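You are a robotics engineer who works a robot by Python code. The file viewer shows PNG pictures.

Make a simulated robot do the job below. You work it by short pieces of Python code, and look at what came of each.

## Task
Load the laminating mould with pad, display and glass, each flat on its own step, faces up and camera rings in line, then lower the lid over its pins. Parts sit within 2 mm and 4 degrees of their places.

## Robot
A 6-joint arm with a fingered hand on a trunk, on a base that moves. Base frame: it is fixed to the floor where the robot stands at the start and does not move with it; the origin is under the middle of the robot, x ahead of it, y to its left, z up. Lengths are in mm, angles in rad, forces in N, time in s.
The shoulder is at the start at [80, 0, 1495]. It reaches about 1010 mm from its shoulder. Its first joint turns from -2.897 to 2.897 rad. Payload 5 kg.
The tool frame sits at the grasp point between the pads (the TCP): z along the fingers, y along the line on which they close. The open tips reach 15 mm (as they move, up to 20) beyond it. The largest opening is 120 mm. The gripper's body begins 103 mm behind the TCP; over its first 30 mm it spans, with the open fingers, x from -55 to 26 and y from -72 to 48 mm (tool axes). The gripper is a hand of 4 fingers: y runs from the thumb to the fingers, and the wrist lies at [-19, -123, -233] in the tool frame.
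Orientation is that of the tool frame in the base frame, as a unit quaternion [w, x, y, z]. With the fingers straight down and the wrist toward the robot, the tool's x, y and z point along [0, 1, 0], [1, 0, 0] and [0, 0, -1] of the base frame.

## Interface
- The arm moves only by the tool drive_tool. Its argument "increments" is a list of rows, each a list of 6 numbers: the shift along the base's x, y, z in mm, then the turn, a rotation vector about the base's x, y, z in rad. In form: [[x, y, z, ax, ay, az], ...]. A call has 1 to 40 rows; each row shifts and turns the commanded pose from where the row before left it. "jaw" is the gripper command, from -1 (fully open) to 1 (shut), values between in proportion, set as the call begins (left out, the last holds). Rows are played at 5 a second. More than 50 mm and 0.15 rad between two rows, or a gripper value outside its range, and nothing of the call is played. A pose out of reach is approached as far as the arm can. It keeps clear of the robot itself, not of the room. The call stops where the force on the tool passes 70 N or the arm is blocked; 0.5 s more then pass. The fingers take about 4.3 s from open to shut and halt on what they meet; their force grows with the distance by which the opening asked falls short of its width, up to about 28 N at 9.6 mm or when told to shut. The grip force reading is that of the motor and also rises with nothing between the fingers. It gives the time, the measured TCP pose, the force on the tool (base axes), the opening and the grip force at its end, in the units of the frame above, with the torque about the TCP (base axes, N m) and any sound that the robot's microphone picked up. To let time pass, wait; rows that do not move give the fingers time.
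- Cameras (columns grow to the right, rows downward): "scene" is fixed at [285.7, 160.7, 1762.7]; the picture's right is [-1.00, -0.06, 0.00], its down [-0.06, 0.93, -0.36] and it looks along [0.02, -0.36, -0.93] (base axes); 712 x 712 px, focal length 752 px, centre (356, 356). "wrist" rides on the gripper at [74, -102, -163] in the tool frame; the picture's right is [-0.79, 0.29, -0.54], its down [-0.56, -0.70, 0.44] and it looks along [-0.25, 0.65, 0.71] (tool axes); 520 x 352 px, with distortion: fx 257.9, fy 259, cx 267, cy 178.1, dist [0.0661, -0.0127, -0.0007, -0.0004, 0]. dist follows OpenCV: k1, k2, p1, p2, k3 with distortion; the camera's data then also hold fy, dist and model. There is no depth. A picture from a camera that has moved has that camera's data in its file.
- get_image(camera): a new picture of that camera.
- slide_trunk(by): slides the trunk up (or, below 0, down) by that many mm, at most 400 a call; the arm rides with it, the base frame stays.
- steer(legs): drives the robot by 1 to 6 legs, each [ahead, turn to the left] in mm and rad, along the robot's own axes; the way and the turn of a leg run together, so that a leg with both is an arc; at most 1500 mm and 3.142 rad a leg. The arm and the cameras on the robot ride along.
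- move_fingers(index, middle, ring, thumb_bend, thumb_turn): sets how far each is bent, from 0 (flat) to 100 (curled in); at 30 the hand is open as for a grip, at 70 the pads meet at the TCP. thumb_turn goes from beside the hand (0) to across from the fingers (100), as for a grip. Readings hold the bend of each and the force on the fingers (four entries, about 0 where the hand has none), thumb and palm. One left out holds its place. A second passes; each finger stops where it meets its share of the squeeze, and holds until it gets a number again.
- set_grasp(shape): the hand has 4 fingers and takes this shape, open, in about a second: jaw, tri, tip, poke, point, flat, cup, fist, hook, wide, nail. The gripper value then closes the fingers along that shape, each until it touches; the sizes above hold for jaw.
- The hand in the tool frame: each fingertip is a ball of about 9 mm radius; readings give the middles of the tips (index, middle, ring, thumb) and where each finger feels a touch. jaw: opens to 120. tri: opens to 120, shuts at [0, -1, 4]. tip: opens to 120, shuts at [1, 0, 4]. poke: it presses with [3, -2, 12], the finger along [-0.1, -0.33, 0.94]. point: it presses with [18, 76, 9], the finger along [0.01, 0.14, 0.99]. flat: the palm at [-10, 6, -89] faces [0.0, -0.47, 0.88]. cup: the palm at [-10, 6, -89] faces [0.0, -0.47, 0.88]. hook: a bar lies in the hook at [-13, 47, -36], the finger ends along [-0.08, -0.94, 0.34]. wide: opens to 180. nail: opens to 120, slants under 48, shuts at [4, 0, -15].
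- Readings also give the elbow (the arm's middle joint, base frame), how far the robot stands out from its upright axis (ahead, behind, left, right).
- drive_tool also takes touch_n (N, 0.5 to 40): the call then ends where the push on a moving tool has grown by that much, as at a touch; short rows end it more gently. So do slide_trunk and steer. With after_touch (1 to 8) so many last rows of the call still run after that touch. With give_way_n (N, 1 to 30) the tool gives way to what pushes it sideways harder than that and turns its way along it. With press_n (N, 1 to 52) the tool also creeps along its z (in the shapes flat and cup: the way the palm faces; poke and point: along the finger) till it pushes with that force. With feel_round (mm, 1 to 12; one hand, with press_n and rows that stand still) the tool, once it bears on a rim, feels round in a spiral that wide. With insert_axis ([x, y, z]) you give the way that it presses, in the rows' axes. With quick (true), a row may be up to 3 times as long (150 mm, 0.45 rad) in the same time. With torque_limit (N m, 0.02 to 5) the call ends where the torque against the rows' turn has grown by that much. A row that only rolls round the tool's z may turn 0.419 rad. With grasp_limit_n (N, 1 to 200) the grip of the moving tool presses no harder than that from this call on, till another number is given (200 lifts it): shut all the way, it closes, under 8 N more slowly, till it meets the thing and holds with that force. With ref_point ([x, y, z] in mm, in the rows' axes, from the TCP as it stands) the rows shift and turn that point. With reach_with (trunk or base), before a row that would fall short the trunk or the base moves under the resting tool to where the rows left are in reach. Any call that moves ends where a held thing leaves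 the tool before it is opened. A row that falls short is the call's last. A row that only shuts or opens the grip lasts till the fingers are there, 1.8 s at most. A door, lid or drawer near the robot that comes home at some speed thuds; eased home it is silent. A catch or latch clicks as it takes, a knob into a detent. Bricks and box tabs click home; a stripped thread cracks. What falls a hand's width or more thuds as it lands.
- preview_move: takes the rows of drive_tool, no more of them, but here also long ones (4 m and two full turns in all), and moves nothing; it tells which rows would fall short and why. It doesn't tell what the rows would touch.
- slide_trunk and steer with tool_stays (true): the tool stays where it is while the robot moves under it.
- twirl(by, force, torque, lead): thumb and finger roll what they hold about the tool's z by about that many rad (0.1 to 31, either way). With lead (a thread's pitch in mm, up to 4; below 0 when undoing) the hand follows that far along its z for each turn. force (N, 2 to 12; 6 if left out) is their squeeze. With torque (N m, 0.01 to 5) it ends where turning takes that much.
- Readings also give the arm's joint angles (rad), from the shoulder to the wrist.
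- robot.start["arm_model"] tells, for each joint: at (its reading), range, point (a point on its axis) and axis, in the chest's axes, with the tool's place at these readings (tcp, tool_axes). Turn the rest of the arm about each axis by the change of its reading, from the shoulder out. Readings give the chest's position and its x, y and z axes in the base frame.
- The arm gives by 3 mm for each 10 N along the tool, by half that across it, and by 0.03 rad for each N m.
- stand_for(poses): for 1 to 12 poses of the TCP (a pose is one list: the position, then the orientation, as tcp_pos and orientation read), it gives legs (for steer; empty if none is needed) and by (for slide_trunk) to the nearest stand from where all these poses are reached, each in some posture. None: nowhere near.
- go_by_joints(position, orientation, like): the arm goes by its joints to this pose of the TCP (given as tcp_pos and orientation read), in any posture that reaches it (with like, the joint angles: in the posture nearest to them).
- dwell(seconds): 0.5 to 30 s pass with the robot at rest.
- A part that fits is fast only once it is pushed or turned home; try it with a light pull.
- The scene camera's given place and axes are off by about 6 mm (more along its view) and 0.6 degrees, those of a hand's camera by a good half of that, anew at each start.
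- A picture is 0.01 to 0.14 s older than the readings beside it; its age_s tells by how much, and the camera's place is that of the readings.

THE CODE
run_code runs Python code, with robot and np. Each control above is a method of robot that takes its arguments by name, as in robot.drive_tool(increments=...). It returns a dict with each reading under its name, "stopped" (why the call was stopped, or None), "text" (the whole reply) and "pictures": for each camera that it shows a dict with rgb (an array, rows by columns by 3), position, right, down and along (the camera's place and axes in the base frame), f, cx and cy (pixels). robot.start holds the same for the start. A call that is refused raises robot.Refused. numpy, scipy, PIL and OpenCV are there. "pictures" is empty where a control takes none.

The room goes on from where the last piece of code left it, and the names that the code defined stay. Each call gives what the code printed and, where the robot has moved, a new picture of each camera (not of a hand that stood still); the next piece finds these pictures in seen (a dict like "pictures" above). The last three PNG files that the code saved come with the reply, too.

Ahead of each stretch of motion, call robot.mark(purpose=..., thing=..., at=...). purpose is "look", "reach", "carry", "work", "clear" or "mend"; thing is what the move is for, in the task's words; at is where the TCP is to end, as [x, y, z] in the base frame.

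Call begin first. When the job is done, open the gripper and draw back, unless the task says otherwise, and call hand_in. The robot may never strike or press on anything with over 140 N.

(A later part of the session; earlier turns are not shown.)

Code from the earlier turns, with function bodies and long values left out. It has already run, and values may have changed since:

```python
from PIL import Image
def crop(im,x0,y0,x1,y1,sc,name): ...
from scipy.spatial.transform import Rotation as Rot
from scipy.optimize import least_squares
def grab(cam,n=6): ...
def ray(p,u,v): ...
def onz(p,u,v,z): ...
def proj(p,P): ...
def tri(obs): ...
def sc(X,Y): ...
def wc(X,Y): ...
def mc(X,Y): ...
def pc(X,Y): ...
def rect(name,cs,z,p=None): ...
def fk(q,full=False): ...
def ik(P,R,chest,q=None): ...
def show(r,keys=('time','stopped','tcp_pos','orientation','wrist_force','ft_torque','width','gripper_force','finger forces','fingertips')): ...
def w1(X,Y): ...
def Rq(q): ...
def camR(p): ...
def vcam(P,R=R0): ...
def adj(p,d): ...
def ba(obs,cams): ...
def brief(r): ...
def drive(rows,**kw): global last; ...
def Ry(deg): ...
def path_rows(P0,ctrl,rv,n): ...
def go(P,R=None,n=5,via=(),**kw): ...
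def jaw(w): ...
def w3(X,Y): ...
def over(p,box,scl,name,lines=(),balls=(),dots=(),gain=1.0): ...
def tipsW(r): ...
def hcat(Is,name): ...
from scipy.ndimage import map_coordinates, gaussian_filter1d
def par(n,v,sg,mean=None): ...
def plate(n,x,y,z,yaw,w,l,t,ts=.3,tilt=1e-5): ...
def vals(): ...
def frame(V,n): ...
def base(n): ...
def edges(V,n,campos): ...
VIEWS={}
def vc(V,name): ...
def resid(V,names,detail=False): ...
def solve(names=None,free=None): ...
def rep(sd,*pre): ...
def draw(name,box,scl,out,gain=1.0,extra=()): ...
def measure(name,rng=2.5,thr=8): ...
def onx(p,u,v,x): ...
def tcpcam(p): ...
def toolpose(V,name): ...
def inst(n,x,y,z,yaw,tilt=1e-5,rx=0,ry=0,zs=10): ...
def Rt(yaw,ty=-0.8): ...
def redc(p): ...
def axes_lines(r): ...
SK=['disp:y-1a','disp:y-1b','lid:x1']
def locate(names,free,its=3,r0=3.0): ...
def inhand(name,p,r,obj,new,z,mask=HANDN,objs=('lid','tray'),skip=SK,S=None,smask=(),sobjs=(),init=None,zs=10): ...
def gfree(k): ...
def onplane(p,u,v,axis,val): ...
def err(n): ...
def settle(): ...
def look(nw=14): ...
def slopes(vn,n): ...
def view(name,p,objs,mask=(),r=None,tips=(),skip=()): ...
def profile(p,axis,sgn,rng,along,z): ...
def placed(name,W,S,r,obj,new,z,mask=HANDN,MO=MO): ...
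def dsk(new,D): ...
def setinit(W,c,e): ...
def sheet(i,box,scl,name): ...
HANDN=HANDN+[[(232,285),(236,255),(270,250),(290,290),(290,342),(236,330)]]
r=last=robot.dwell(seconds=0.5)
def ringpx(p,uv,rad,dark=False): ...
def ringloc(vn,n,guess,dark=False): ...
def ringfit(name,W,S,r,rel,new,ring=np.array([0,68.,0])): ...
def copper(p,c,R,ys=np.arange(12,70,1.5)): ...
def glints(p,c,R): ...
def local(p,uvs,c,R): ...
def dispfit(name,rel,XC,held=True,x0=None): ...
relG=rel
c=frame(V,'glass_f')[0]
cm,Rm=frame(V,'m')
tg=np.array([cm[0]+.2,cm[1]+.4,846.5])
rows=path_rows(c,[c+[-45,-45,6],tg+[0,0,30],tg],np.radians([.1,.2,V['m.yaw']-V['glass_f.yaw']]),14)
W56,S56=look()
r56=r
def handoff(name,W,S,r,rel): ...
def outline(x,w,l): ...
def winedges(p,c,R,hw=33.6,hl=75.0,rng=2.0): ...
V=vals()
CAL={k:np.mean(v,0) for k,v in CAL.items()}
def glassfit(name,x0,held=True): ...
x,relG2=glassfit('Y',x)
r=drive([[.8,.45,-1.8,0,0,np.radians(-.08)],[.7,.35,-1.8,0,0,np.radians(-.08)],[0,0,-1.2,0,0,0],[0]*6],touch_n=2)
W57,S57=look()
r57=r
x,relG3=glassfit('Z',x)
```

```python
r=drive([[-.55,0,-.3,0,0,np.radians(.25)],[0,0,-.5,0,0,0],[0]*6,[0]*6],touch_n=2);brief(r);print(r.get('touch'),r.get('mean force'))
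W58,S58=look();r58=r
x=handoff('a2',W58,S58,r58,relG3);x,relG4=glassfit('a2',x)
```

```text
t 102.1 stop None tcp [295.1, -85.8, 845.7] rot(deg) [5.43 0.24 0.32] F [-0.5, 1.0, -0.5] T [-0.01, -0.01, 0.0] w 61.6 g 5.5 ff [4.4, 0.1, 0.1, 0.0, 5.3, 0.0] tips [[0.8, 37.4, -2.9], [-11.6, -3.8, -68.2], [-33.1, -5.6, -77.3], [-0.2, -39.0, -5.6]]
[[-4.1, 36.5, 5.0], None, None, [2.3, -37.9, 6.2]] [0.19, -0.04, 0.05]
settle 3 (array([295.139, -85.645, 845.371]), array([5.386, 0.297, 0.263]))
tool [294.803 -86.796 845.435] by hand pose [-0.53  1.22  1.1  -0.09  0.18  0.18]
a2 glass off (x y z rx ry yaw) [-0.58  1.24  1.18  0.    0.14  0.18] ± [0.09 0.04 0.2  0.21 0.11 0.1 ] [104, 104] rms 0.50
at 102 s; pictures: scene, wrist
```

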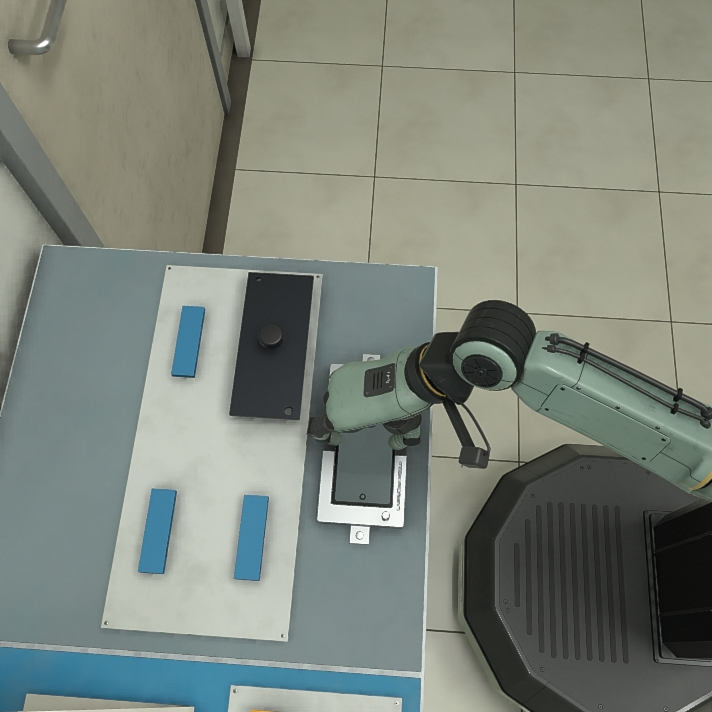

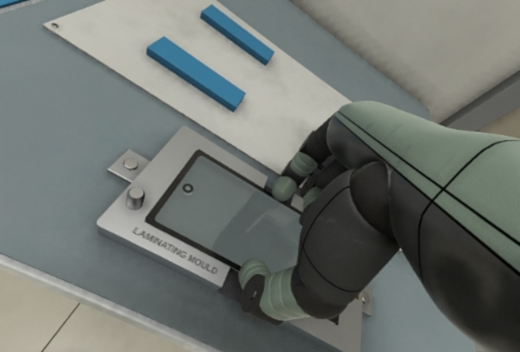

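```python
V=vals();chest=np.array([-201.3,-.3,1495.2])
def qof(name):
    P,R=toolpose(V,name);return ik(P,R,chest,[.34,-.19,0,1.83,.24,-1.04,-.4])[0]
idx=[0,1,3,4,5,6]
def jac(q):
    p0,r0=fk(q);J=[]
    for i in idx:
        d=q.copy();d[i]+=1e-5;p,r_=fk(d);J.append(np.r_[(p-p0),np.degrees(Rot.from_matrix(r_@r0.T).as_rotvec())]/1e-5/1000)
    return np.array(J).T   # per mrad
steps=[('Wl','Wm',[1.5,-.1,-18.3,0,0,-.2]),('Wm','Wn',[.2,.3,-4.1,0,0,.4]),('Wn','Wo',[-1.1,-.7,0,0,0,0]),('WI','WJ',[-.8,-.2,-8.5,0,0,0]),('WJ','WK',[-1.4,-.2,-.3,.3,0,.8]),('WK','WL',[-.15,-.45,-2.2,0,0,0]),('WL','WM',[0,1.2,0,0,-.3,-.75]),('WM','WN',[0,.05,-2.5,0,0,-.35]),('WY','WZ',[1.5,.8,-4.8,0,0,-.16]),('WZ','Wa2',[-.55,0,-.8,0,0,.25])]
for a,b,c in steps:
    qa,qb=qof(a),qof(b);J=jac((qa+qb)/2);print(a,b,'cmd',np.linalg.solve(J,c).round(1),'got',(1000*(qb-qa)[idx]).round(1))
print(J.round(2));need=np.linalg.solve(J,[.65,-1.24,-1.2,0,0,-.18]);print('need',need.round(1))
```

```text
Wl Wm cmd [ -2.7   4.1 -57.2   3.6  53.   -8.3] got [  0.2   6.7 -50.9   5.5  40.7 -12.5]
Wm Wn cmd [  1.4   1.8 -13.6   7.4   9.3 -13. ] got [  0.9   3.6 -17.5   8.7   8.6 -14.6]
Wn Wo cmd [ 3.4 -1.9  1.7  2.2 -0.7 -3.9] got [-0.1 -2.7  3.1 -2.6  0.5  1.1]
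WI WJ cmd [  1.5  -1.1 -23.8   4.7  23.4  -9.8] got [  1.6   0.7 -26.4   4.3  22.9  -9.9]
WJ WK cmd [ 10.1   0.8  -2.1  18.5  -7.8 -25.2] got [ 11.2   1.4  -4.1  23.   -7.2 -28.3]
WK WL cmd [ 1.5  0.3 -6.7  1.9  5.6 -3.9] got [ 3.1  1.7 -6.7  1.6  3.  -3.8]
WL WM cmd [-6.  -6.3  4.  -7.9 12.8 18.2] got [-3.5 -5.1  1.7 -3.2 12.3 11. ]
WM WN cmd [-2.1 -0.9 -6.5 -3.5  9.5  6.2] got [-2.5 -1.  -2.4 -5.7  6.3 11.1]
WY WZ cmd [ -5.    2.2 -16.1  -1.9  15.7   2.8] got [ -8.8   3.1 -18.6  -8.1  19.4  12.8]
WZ Wa2 cmd [ 2.  -0.3 -2.1  3.9  0.  -7.6] got [  1.   -1.5  -0.1   5.7  -2.6 -10.9]
[[-0.09  0.6   0.22  0.09  0.22  0.02]
 [-0.42 -0.26 -0.1   0.22 -0.12  0.04]
 [ 0.    0.42  0.44  0.09  0.09  0.02]
 [ 0.   -0.02 -0.02  0.05 -0.02  0.03]
 [-0.   -0.05 -0.05 -0.02 -0.05  0.  ]
 [-0.06  0.    0.    0.   -0.02 -0.05]]
need [ 1.8  2.1 -5.5 -0.2  3.6  0.1]
at 102 s; pictures: none, as the robot has not moved
```

```python
r=drive([[.14,-.28,-.45,0,0,np.radians(-.02)]]*4+[[0]*6]*2,touch_n=3);brief(r);print(r.get('touch'),r.get('mean force'))
W59,S59=look();r59=r
x=handoff('b2',W59,S59,r59,relG4);x,relG5=glassfit('b2',x)
hcat([over(W59,(110,120,320,330),5,None,gain=1.4),over(S59,(310,420,420,540),8,None,gain=1.4)],'d.png')
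```

```text
t 103.5 stop None tcp [296.9, -87.5, 843.8] rot(deg) [5.43 0.24 0.24] F [0.0, 0.2, -0.7] T [-0.01, -0.01, 0.0] w 61.6 g 5.6 ff [4.6, 0.0, 0.0, 0.1, 5.8, 0.0] tips [[0.4, 37.2, -3.4], [-11.6, -3.8, -68.2], [-33.1, -5.6, -77.3], [1.2, -38.8, -4.3]]
[[-3.8, 37.5, 5.2], None, None, [2.2, -37.7, 6.1]] [-0.15, -0.13, -0.24]
settle 3 (array([297.616, -87.411, 842.839]), array([5.405, 0.244, 0.196]))
tool [295.715 -87.826 843.965] by hand pose [ 0.34  0.21 -0.29 -0.01  0.13  0.14]
b2 glass off (x y z rx ry yaw) [ 0.36  0.28 -0.47 -0.45 -0.    0.05] ± [0.09 0.04 0.2  0.22 0.12 0.1 ] [104, 104] rms 0.52
at 104 s; pictures: scene, wrist, d.png
```

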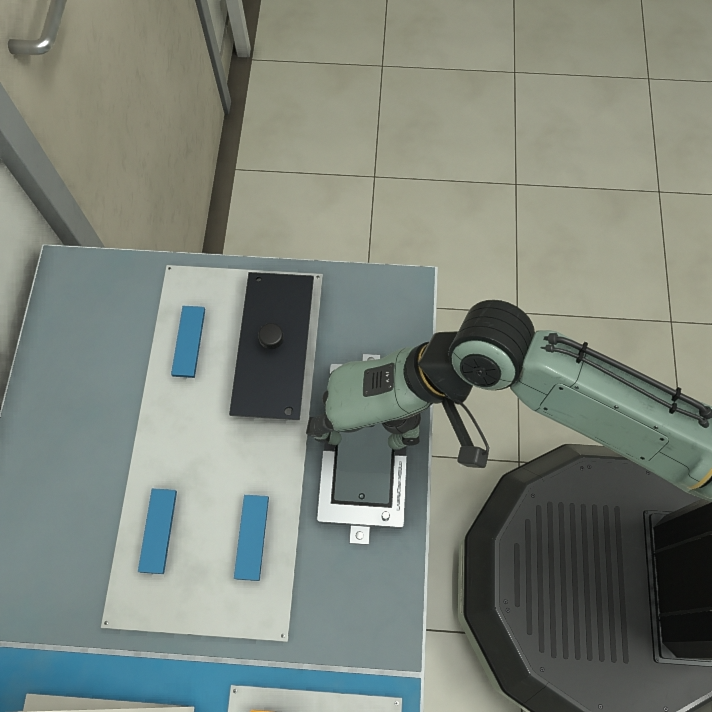

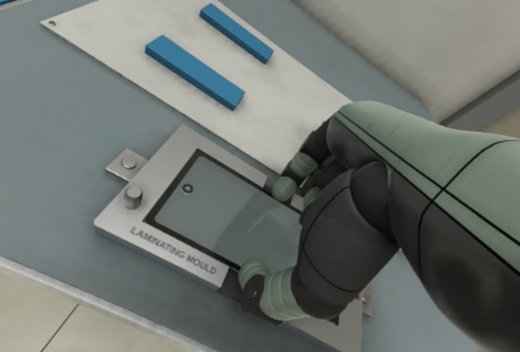

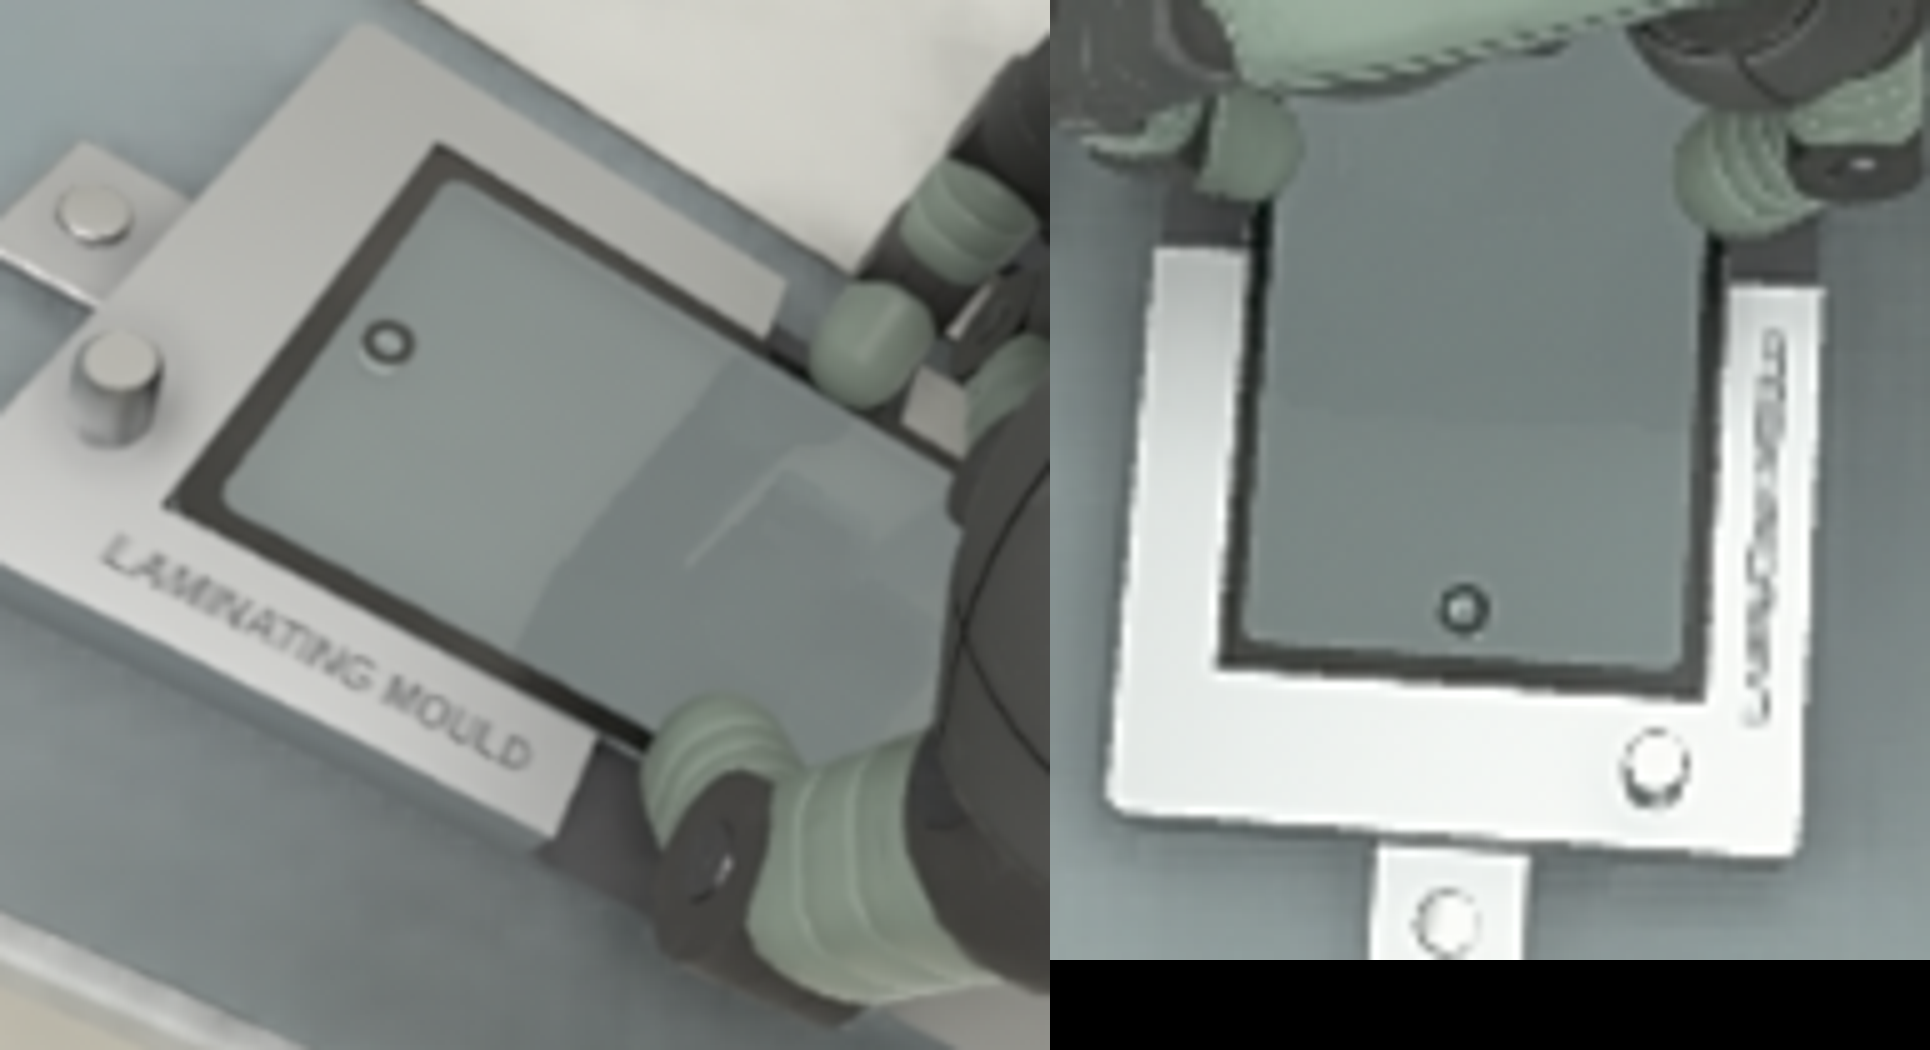

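```python
r=drive([[-.03,-.03,-.55,0,0,0]]*4+[[0]*6]*2,touch_n=1.5);brief(r);print(r.get('touch'),r.get('mean force'))
W60,S60=look();r60=r
x=handoff('c2',W60,S60,r60,relG5);x,relG6=glassfit('c2',x)
if x[2]<-1.8 and abs(x[0])<.8 and abs(x[1])<.8:
    r=drive([[0]*6]*4,jaw=jaw(66));brief(r);print(r.get('touch'),r.get('mean force'))
    W61,S61=look();r61=r
    _=handoff('d2',W61,S61,r61,relG6);x,_=glassfit('d2',x,held=False)
    hcat([over(W61,(110,120,320,330),5,None,gain=1.4),over(S61,(310,420,420,540),8,None,gain=1.4)],'d.png')
```

```text
t 104.9 stop None tcp [296.7, -87.3, 841.0] rot(deg) [5.43 0.24 0.24] F [-0.9, 0.2, -0.9] T [0.02, -0.03, 0.0] w 61.6 g 5.6 ff [5.6, 0.0, 0.0, 0.0, 5.1, 0.0] tips [[1.5, 37.9, -2.6], [-11.6, -3.8, -68.2], [-33.1, -5.6, -77.3], [1.2, -38.8, -4.3]]
[[-3.1, 37.8, 5.0], None, None, [2.8, -38.5, 5.2]] [-0.28, 0.3, -0.04]
settle 3 (array([296.907, -87.021, 840.449]), array([5.39 , 0.197, 0.33 ]))
tool [295.846 -88.465 841.508] by hand pose [ 0.5  -0.36 -2.93 -0.43 -0.08  0.07]
c2 glass off (x y z rx ry yaw) [ 0.46 -0.27 -2.83 -0.11 -0.06  0.04] ± [0.09 0.04 0.2  0.22 0.11 0.1 ] [104, 104] rms 0.53
t 106.3 stop None tcp [297.4, -88.1, 843.6] rot(deg) [5.43 0.41 0.16] F [0.8, 1.3, 7.1] T [-0.01, 0.24, -0.02] w 66.1 g 0.0 ff [0.4, 0.0, 0.0, 0.0, 6.8, 0.0] tips [[0.1, 40.0, 0.7], [-11.6, -3.8, -68.2], [-33.1, -5.6, -77.3], [1.0, -39.1, -0.7]]
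[None, None, None, [0.3, -39.0, 9.2]] [0.32, 0.3, 3.62]
settle 3 (array([296.905, -87.482, 845.027]), array([5.365, 0.383, 0.105]))
tool [296.435 -88.822 844.456] by hand pose [ 1.03 -0.63  0.11 -0.14  0.13 -0.  ]
d2 glass off (x y z rx ry yaw) [ 0.19 -0.27 -2.88  0.    0.06  0.04] ± [0.09 0.04 0.23 0.23 0.12 0.1 ] [104, 104] rms 0.52
at 106 s; pictures: scene, wrist, d.png
```

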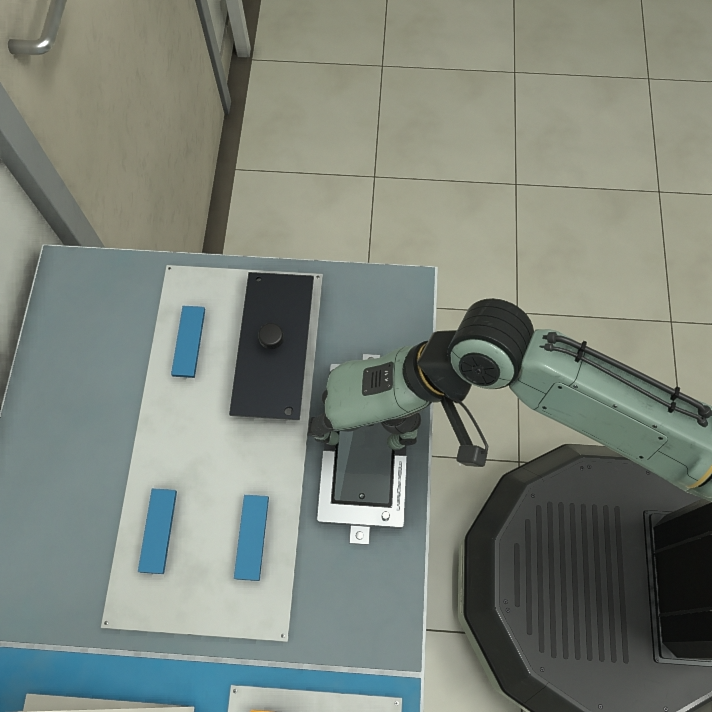

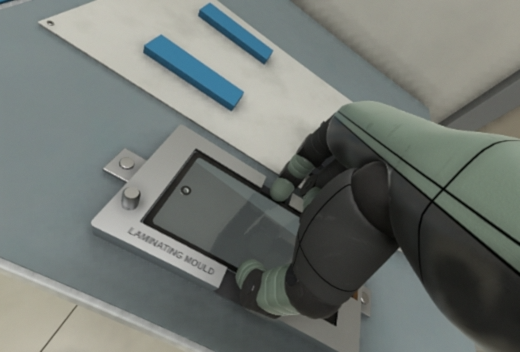

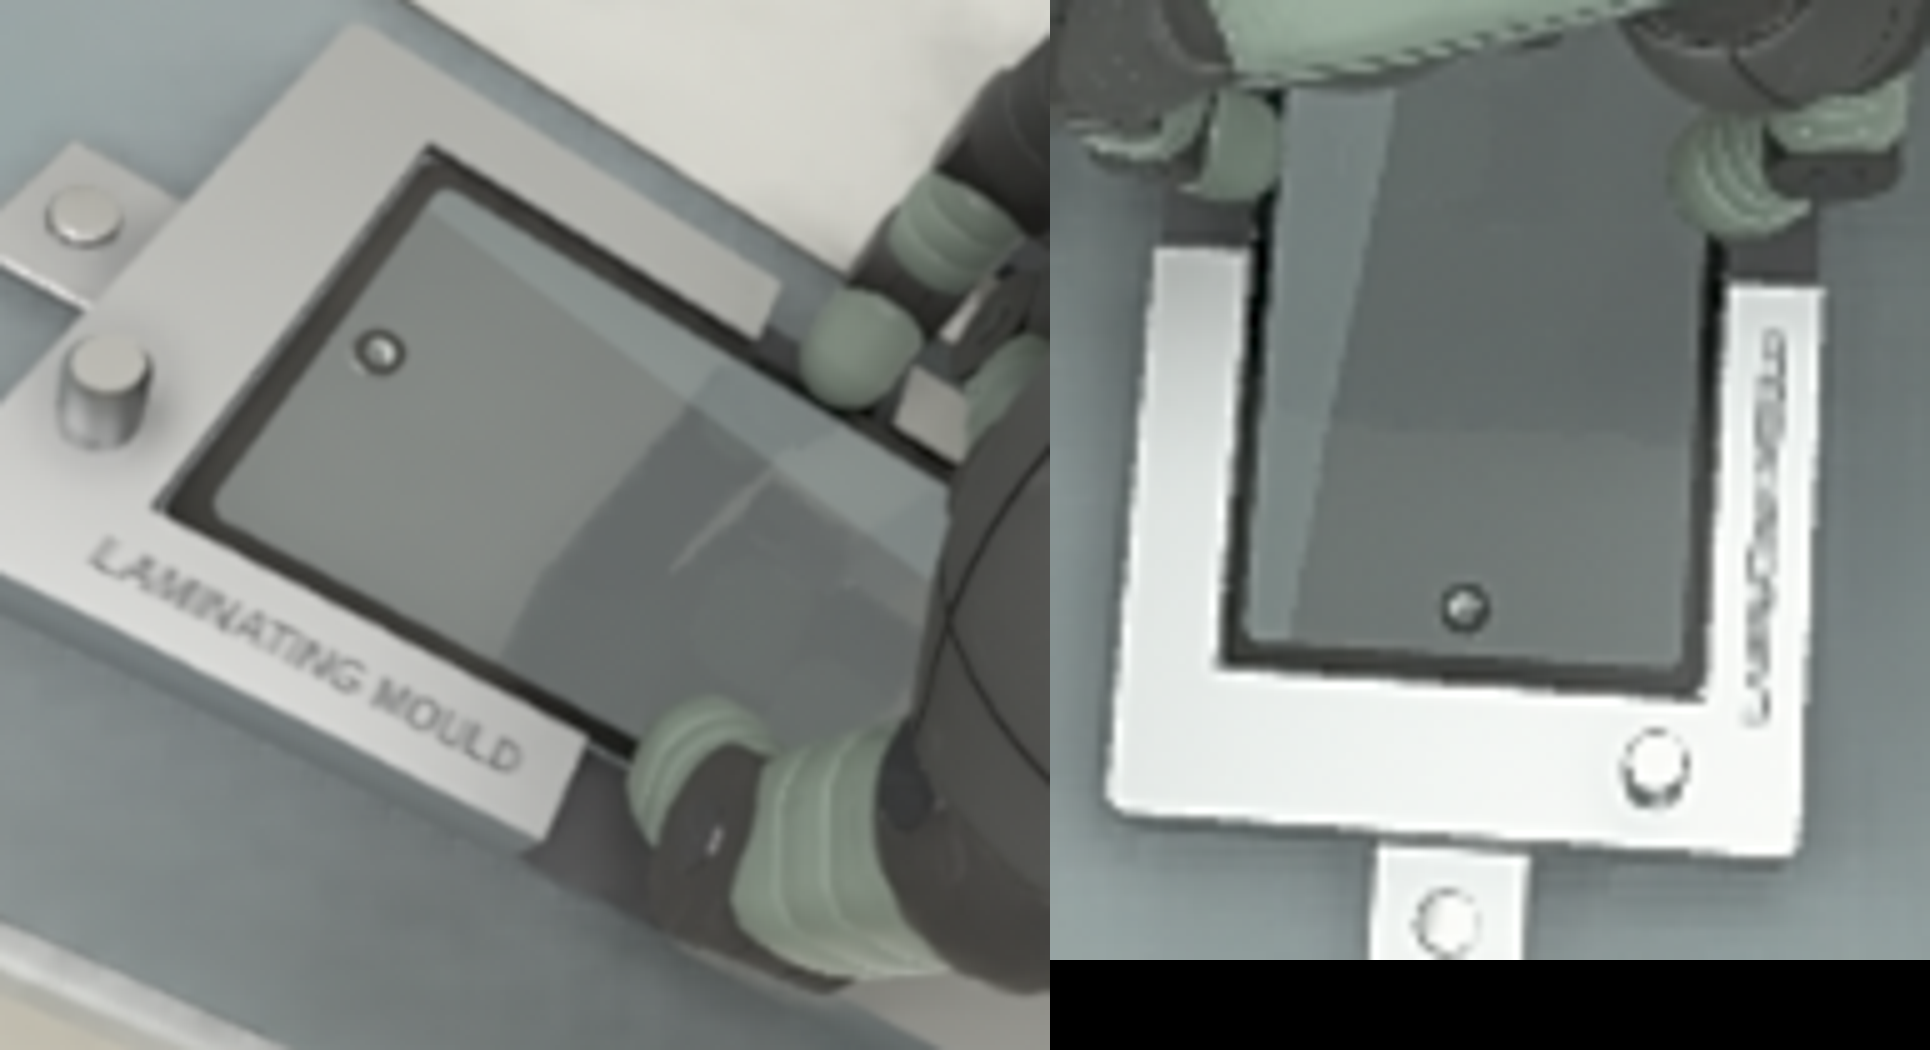

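```python
robot.mark(purpose='clear',thing='glass',at=[297,-88,885])
r=drive([[0,0,5,0,0,0],[0,0,9,0,0,0],[0,0,14,0,0,0],[0,0,15,0,0,0]]);brief(r)
W,S=look()
hcat([Image.fromarray(np.asarray(W['rgb']).astype(np.uint8)).resize((1040,704),Image.BICUBIC)],'w.png')
crop(S['rgb'],200,240,480,560,4,'s.png')
```

```text
t 107.6 stop None tcp [297.9, -86.0, 884.0] rot(deg) [5.35 0.32 0.24] F [0.3, -0.2, 0.1] T [-0.02, -0.01, -0.03] w 66.2 g 0.0 ff [0.1, 0.1, 0.1, 0.0, 0.0, 0.0] tips [[0.2, 42.4, -0.3], [-11.2, -5.0, -56.5], [-32.8, -8.7, -66.0], [-1.2, -43.0, -1.0]]
settle 3 (array([297.402, -86.757, 883.267]), array([5.331, 0.219, 0.294]))
at 108 s; pictures: scene, wrist, w.png, s.png
```

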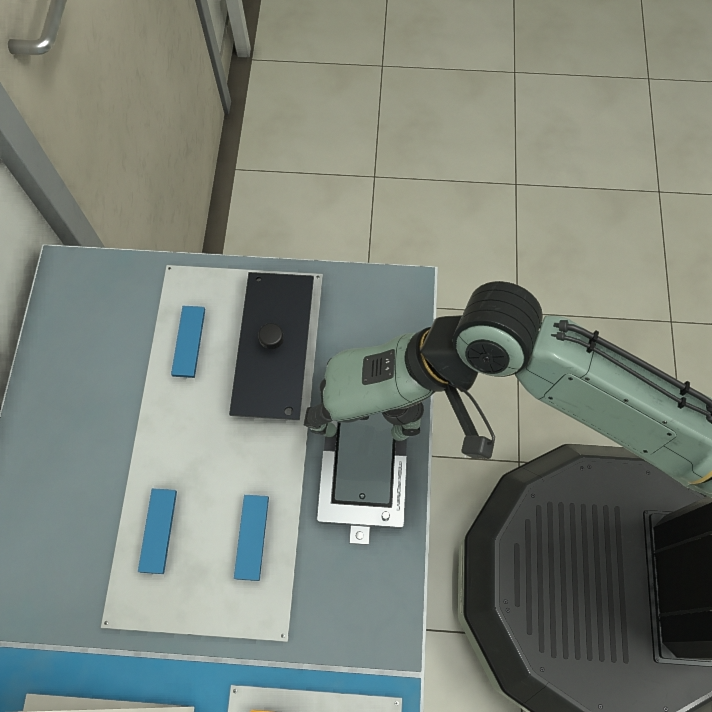

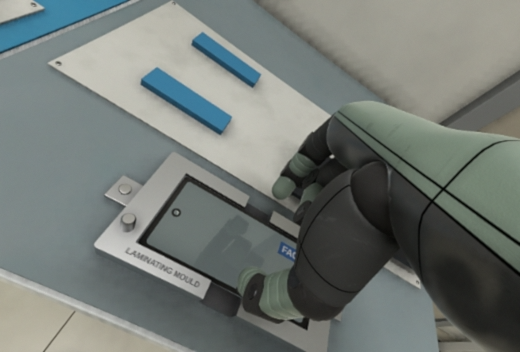

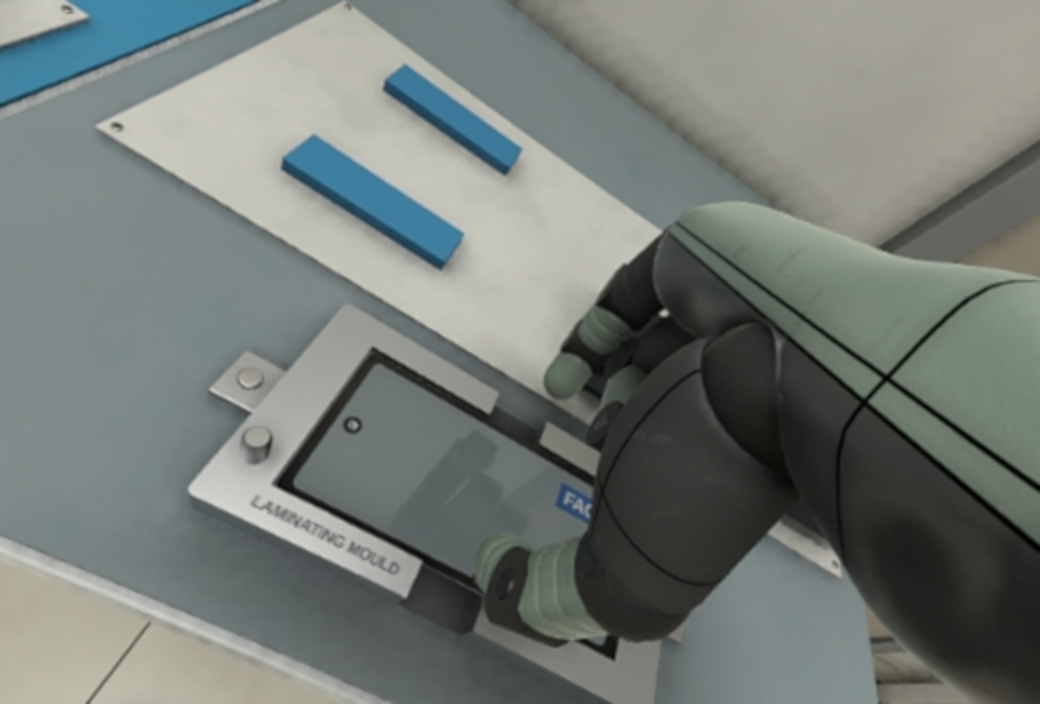

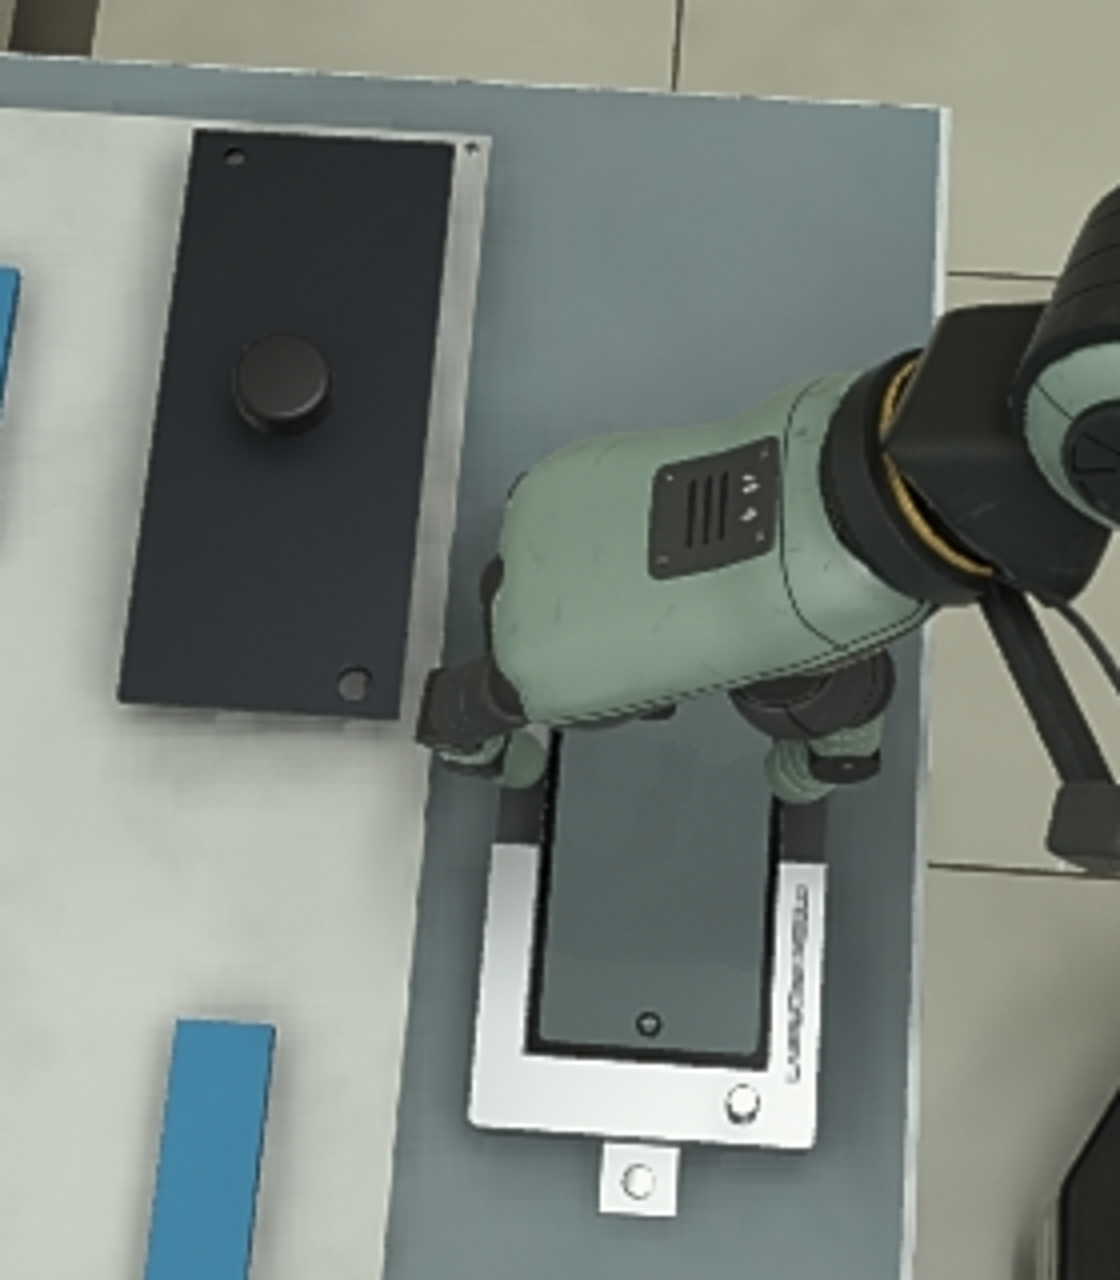

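```python
x=handoff('e2',W,S,last,relG6)
xg,_=glassfit('e2',[0.19,-0.27,-2.88,0,0.06,0.04],held=False)
print(list(VIEWS.keys()))
V=vals();print({k:round(v,2) for k,v in V.items() if k.startswith(('lid','m.','tray'))})
Is=[]
kn=np.array([425,-212,862.])
for n,v in VIEWS.items():
    if n[0]=='W':
        p=vc(V,n);d=kn-p['position'];uv=proj(p,kn[None])[0]
        if d@p['along']/np.linalg.norm(d)>.6 and 0<uv[0]<520 and 0<uv[1]<352: print(n,uv.round(),np.linalg.norm(d).round(),p['position'].round())
over(S,(220,262,330,430),8,'s.png',gain=2.0)
```

```text
tool [296.874 -87.473 884.089] by hand pose [ 1.49  0.71 39.75 -0.19 -0.06  0.02]
e2 glass off (x y z rx ry yaw) [-0.32 -0.22 -2.82  0.06 -0.09  0.03] ± [0.1  0.04 0.28 0.29 0.15 0.1 ] [104, 104] rms 0.52
['S1', 'S2', 'Wa', 'Wb', 'Wc', 'Wd', 'We', 'Wf', 'Sf', 'Wg', 'Wh', 'Sh', 'Wi', 'Wj', 'Wk', 'Wl', 'Sl', 'Wm', 'Sm', 'Wn', 'Sn', 'Wo', 'So', 'Wp', 'Sp', 'Wq', 'Sq', 'Wr', 'Ws', 'Wt', 'Wu', 'Su', 'Wv', 'Sv', 'Ww', 'Sw', 'Wx', 'Sx', 'Wy', 'Sy', 'Wz', 'Sz', 'WA', 'SA', 'WB', 'SB', 'WC', 'SC', 'WD', 'SD', 'WE', 'SE', 'WF', 'SF', 'WG', 'SG', 'WH', 'SH', 'WI', 'SI', 'WJ', 'SJ', 'WK', 'SK', 'WL', 'SL', 'WM', 'SM', 'WN', 'SN', 'WO', 'SO', 'WP', 'WQ', 'WR', 'SR', 'WT', 'ST', 'WU', 'SU', 'WV', 'SV', 'WX', 'SX', 'WY', 'SY', 'WZ', 'SZ', 'Wa2', 'Sa2', 'Wb2', 'Sb2', 'Wc2', 'Sc2', 'Wd2', 'Sd2', 'We2', 'Se2']
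{'lid.x': np.float64(425.62), 'lid.y': np.float64(-212.08), 'lid.z': np.float64(844.68), 'lid.yaw': np.float64(0.16), 'lid.w': np.float64(89.64), 'lid.l': np.float64(204.31), 'lid.t': np.float64(5.03), 'lid.rx': 0.0, 'lid.ry': 0.0, 'tray.x': np.float64(479.96), 'tray.y': np.float64(-86.84), 'tray.z': np.float64(827.55), 'tray.yaw': np.float64(0.15), 'tray.w': np.float64(219.96), 'tray.l': np.float64(480.18), 'tray.t': np.float64(2.0), 'tray.rx': 0.0, 'tray.ry': 0.0, 'm.x': np.float64(295.1), 'm.y': np.float64(-87.15), 'm.z': np.float64(840.56), 'm.yaw': np.float64(0.14), 'm.w': np.float64(104.49), 'm.l': np.float64(204.61), 'm.t': np.float64(14.0), 'm.rx': 0.0, 'm.ry': 0.0, 'm.gw': np.float64(75.36), 'm.gl': np.float64(160.37), 'm.nw': np.float64(29.51), 'm.fz': np.float64(831.56), 'm.fw': np.float64(48.14), 'm.pw': np.float64(62.5), 'm.pl': np.float64(145.7)}
Wa [ 42. 222.] 402.0 [ 337. -311. 1242.]
Wb [149. 123.] 489.0 [ 135. -311. 1243.]
Wl [379. 190.] 349.0 [ 186.  -14. 1022.]
Wm [390. 185.] 340.0 [ 188.  -15. 1006.]
Wn [396. 185.] 338.0 [ 188.  -16. 1002.]
Wo [395. 184.] 339.0 [ 187.  -15. 1002.]
Wp [395. 185.] 339.0 [ 187.  -15. 1002.]
Wq [375. 192.] 350.0 [ 186.  -17. 1027.]
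WI [391. 189.] 339.0 [ 193.  -23. 1021.]
WJ [398. 185.] 335.0 [ 193.  -23. 1012.]
WK [400. 186.] 335.0 [ 190.  -26. 1012.]
WL [401. 184.] 333.0 [ 190.  -27. 1010.]
WM [401. 183.] 334.0 [ 190.  -25. 1009.]
WN [401. 182.] 334.0 [ 191.  -25. 1008.]
WO [401. 182.] 333.0 [ 191.  -25. 1008.]
WY [393. 185.] 339.0 [ 189.  -32. 1025.]
WZ [397. 183.] 335.0 [ 192.  -30. 1020.]
Wa2 [399. 184.] 336.0 [ 191.  -30. 1019.]
Wb2 [399. 183.] 334.0 [ 192.  -30. 1018.]
Wc2 [401. 182.] 333.0 [ 191.  -31. 1015.]
Wd2 [398. 183.] 333.0 [ 193.  -31. 1018.]
We2 [372. 199.] 354.0 [ 192.  -30. 1057.]
at 108 s; pictures: s.png
```

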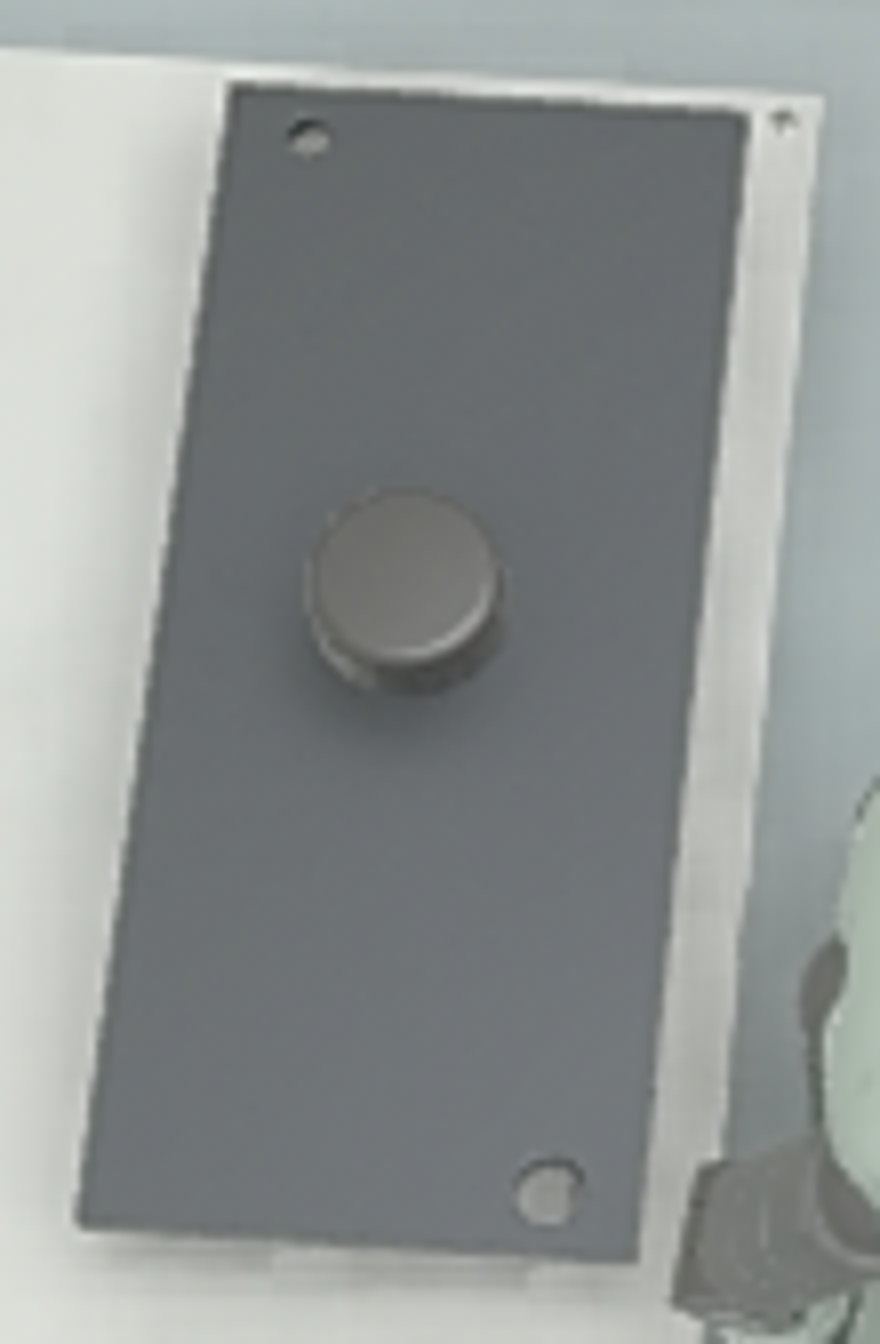

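```python
V=vals()
def circ(c,r,R=np.eye(3),n=33):
    th=np.linspace(0,2*np.pi,n);return np.array(c)+(R@np.c_[r*np.cos(th),r*np.sin(th),0*th].T).T
cl,Rl=frame(V,'lid')
L=[(circ([cl[0],cl[1],z],rr),col) for z,rr,col in((876,15,'red'),(844.7,15,'cyan'))]
a=over(vc(V,'Wb'),(100,70,200,170),7,None,gain=2.2)
b=over(vc(V,'Wb'),(100,70,200,170),7,None,gain=2.2,lines=L)
hcat([a,b],'a.png')
a=over(vc(V,'Wa'),(0,170,100,270),7,None,gain=2.2)
b=over(vc(V,'Wa'),(0,170,100,270),7,None,gain=2.2,lines=L)
hcat([a,b],'b.png')
a=over(vc(V,'Se2'),(245,310,295,365),12,None,gain=2.2)
b=over(vc(V,'Se2'),(245,310,295,365),12,None,gain=2.2,lines=L)
hcat([a,b],'c.png')
```

```text
at 108 s; pictures: a.png, b.png, c.png
```

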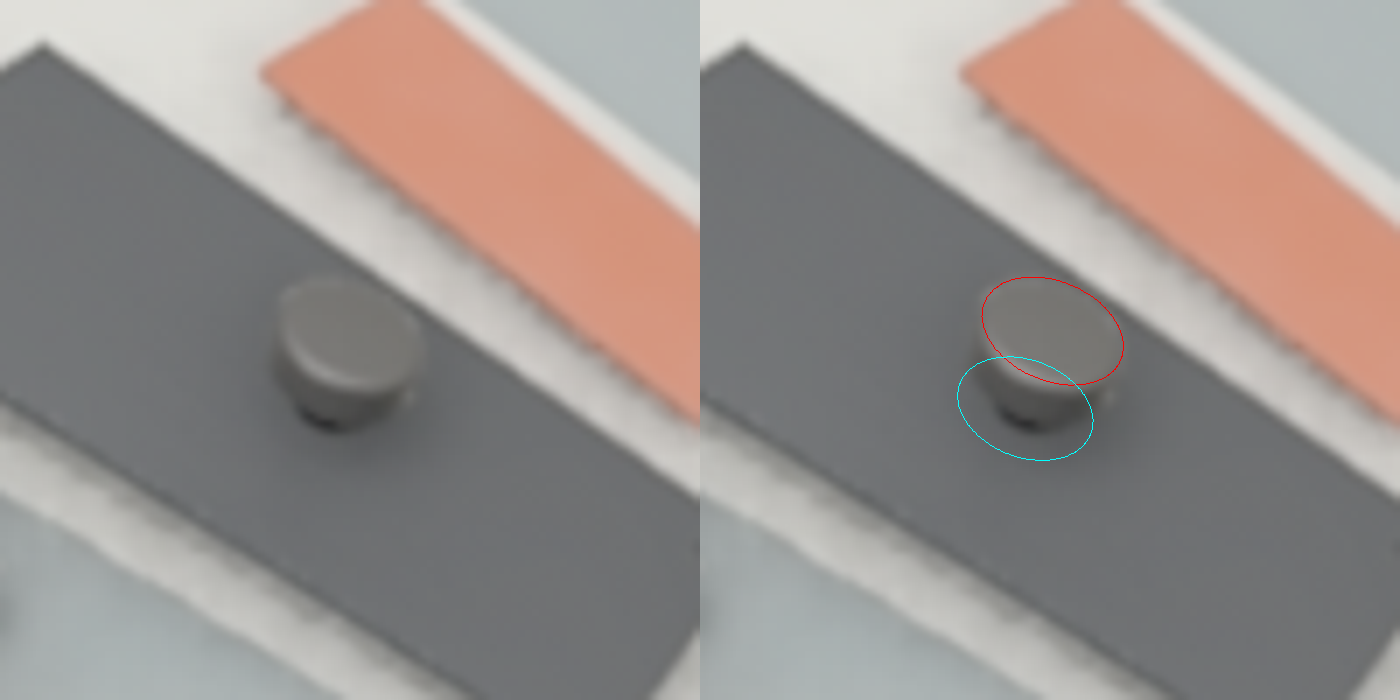

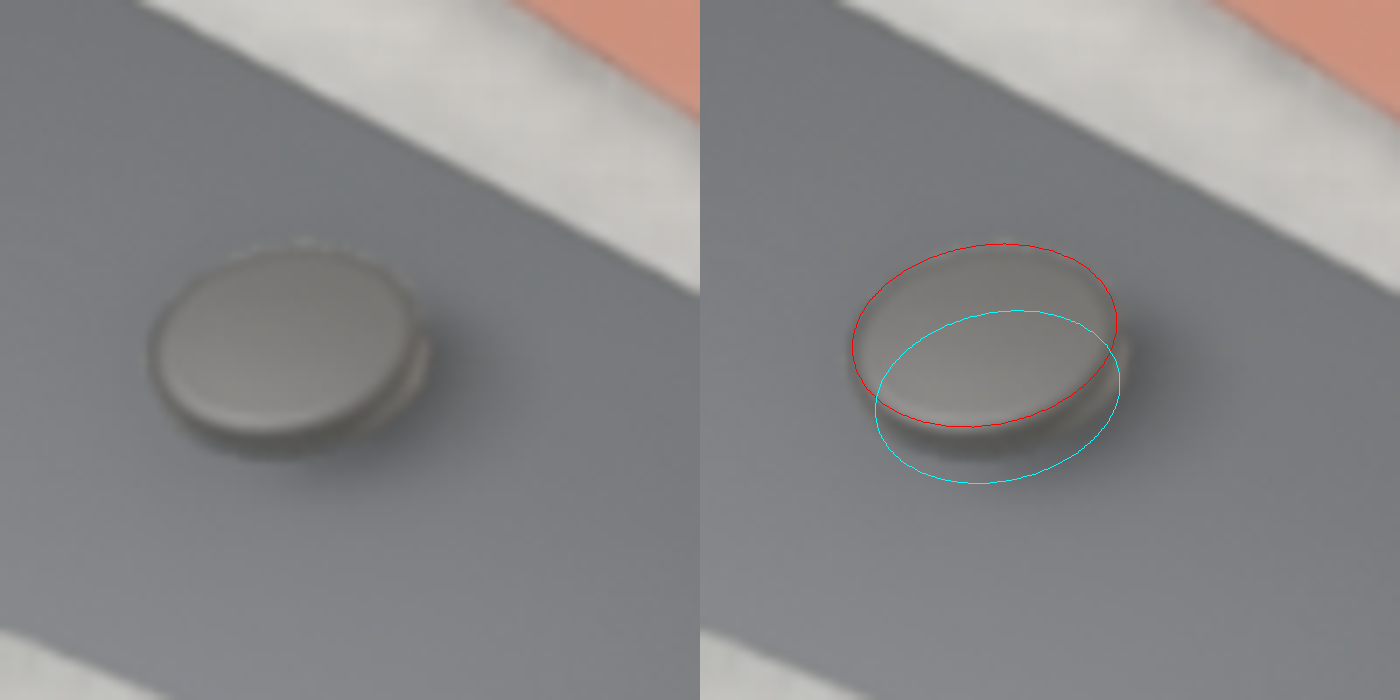

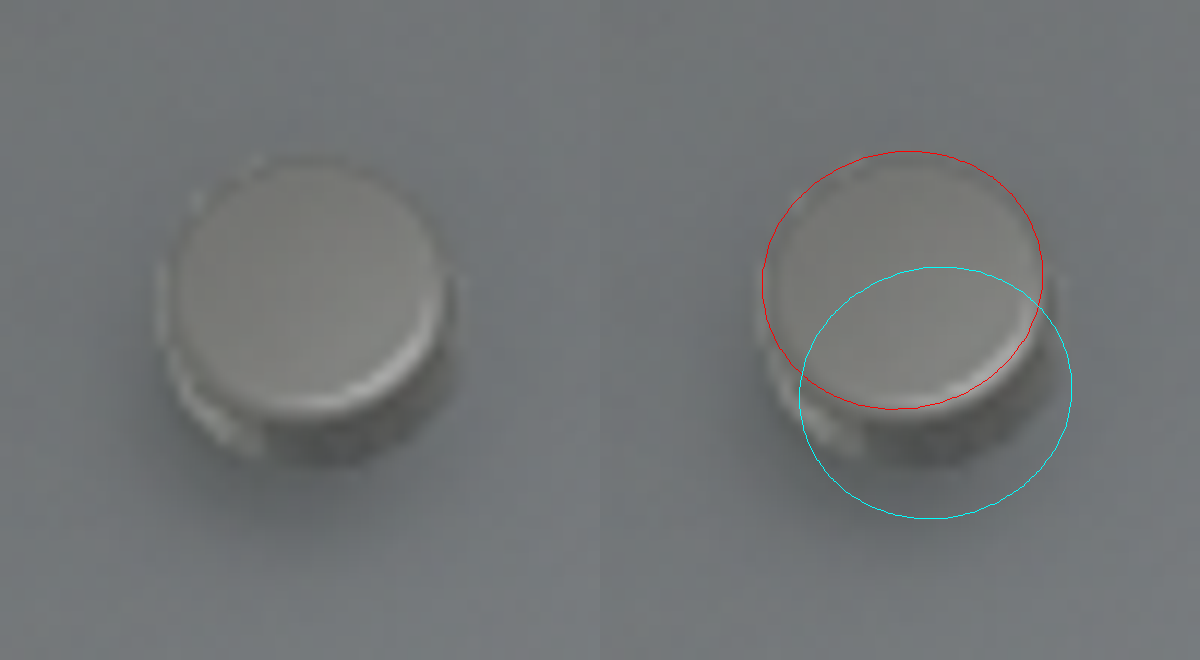

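```python
V=vals();cm,Rm=frame(V,'m')
L=[(circ([cl[0],cl[1],z],rr),col) for z,rr,col in((874.7,16,'red'),(860.7,16,'yellow'),(844.7,8,'cyan'))]
a=over(vc(V,'Wb'),(125,95,175,145),10,None,gain=2.2,lines=L)
b=over(vc(V,'Wa'),(15,195,65,245),10,None,gain=2.2,lines=L)
c=over(vc(V,'Se2'),(245,312,295,362),10,None,gain=2.2,lines=L)
hcat([a,b,c],'a.png')
def pinL(off,r,h): 
    return [(circ(cm+Rm@np.array([off[0],off[1],z]),r),col) for z,col in((0,'cyan'),(h,'red'))]
def around(p,X,hw,scl,L=(),gain=1):
    u=proj(p,np.array(X)[None])[0].astype(int);return over(p,(u[0]-hw,u[1]-hw,u[0]+hw,u[1]+hw),scl,None,lines=L,gain=gain)
PB=cm+Rm@np.array([-29.5,92,6]);PS=cm+Rm@np.array([29.5,-92,6])
def vcat(Is,name):
    I=Image.new('RGB',(max(i.width for i in Is),sum(i.height for i in Is)));y=0
    for i in Is: I.paste(i,(0,y));y+=i.height
    I.save(name)
def hrow(Is):
    I=Image.new('RGB',(sum(i.width for i in Is),max(i.height for i in Is)));x=0
    for i in Is: I.paste(i,(x,0));x+=i.width
    return I
rows=[]
for LL in ((),pinL((-29.5,92),5,12)+pinL((29.5,-92),3.5,12)):
    rows.append(hrow([around(vc(V,'We2'),PB,18,10,LL),around(vc(V,'Wd2'),PB,18,10,LL),around(vc(V,'Se2'),PB,12,15,LL,.5),around(vc(V,'S1'),PS,12,15,LL,.6)]))
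vcat(rows,'b.png')
for n,v in VIEWS.items():
    if n[0]=='W':
        p=vc(V,n);d=PS-p['position'];uv=proj(p,PS[None])[0]
        if d@p['along']/np.linalg.norm(d)>.6 and 0<uv[0]<520 and 0<uv[1]<352: print(n,uv.round(),np.linalg.norm(d).round(),p['position'].round())
```

```text
Wb [ 82. 154.] 459.0 [ 135. -311. 1243.]
Wl [343. 253.] 278.0 [ 186.  -14. 1022.]
Wm [355. 250.] 267.0 [ 188.  -15. 1006.]
Wn [360. 250.] 264.0 [ 188.  -16. 1002.]
Wo [360. 249.] 264.0 [ 187.  -15. 1002.]
Wp [359. 249.] 264.0 [ 187.  -15. 1002.]
Wq [338. 254.] 279.0 [ 186.  -17. 1027.]
WI [353. 255.] 269.0 [ 193.  -23. 1021.]
WJ [360. 252.] 263.0 [ 193.  -23. 1012.]
WK [361. 252.] 262.0 [ 190.  -26. 1012.]
WL [362. 251.] 261.0 [ 190.  -27. 1010.]
WM [362. 250.] 261.0 [ 190.  -25. 1009.]
WN [363. 249.] 261.0 [ 191.  -25. 1008.]
WO [363. 249.] 260.0 [ 191.  -25. 1008.]
WY [354. 251.] 268.0 [ 189.  -32. 1025.]
WZ [359. 251.] 264.0 [ 192.  -30. 1020.]
Wa2 [361. 251.] 265.0 [ 191.  -30. 1019.]
Wb2 [361. 251.] 263.0 [ 192.  -30. 1018.]
Wc2 [362. 250.] 261.0 [ 191.  -31. 1015.]
Wd2 [360. 251.] 262.0 [ 193.  -31. 1018.]
We2 [332. 263.] 290.0 [ 192.  -30. 1057.]
at 108 s; pictures: a.png, b.png
```

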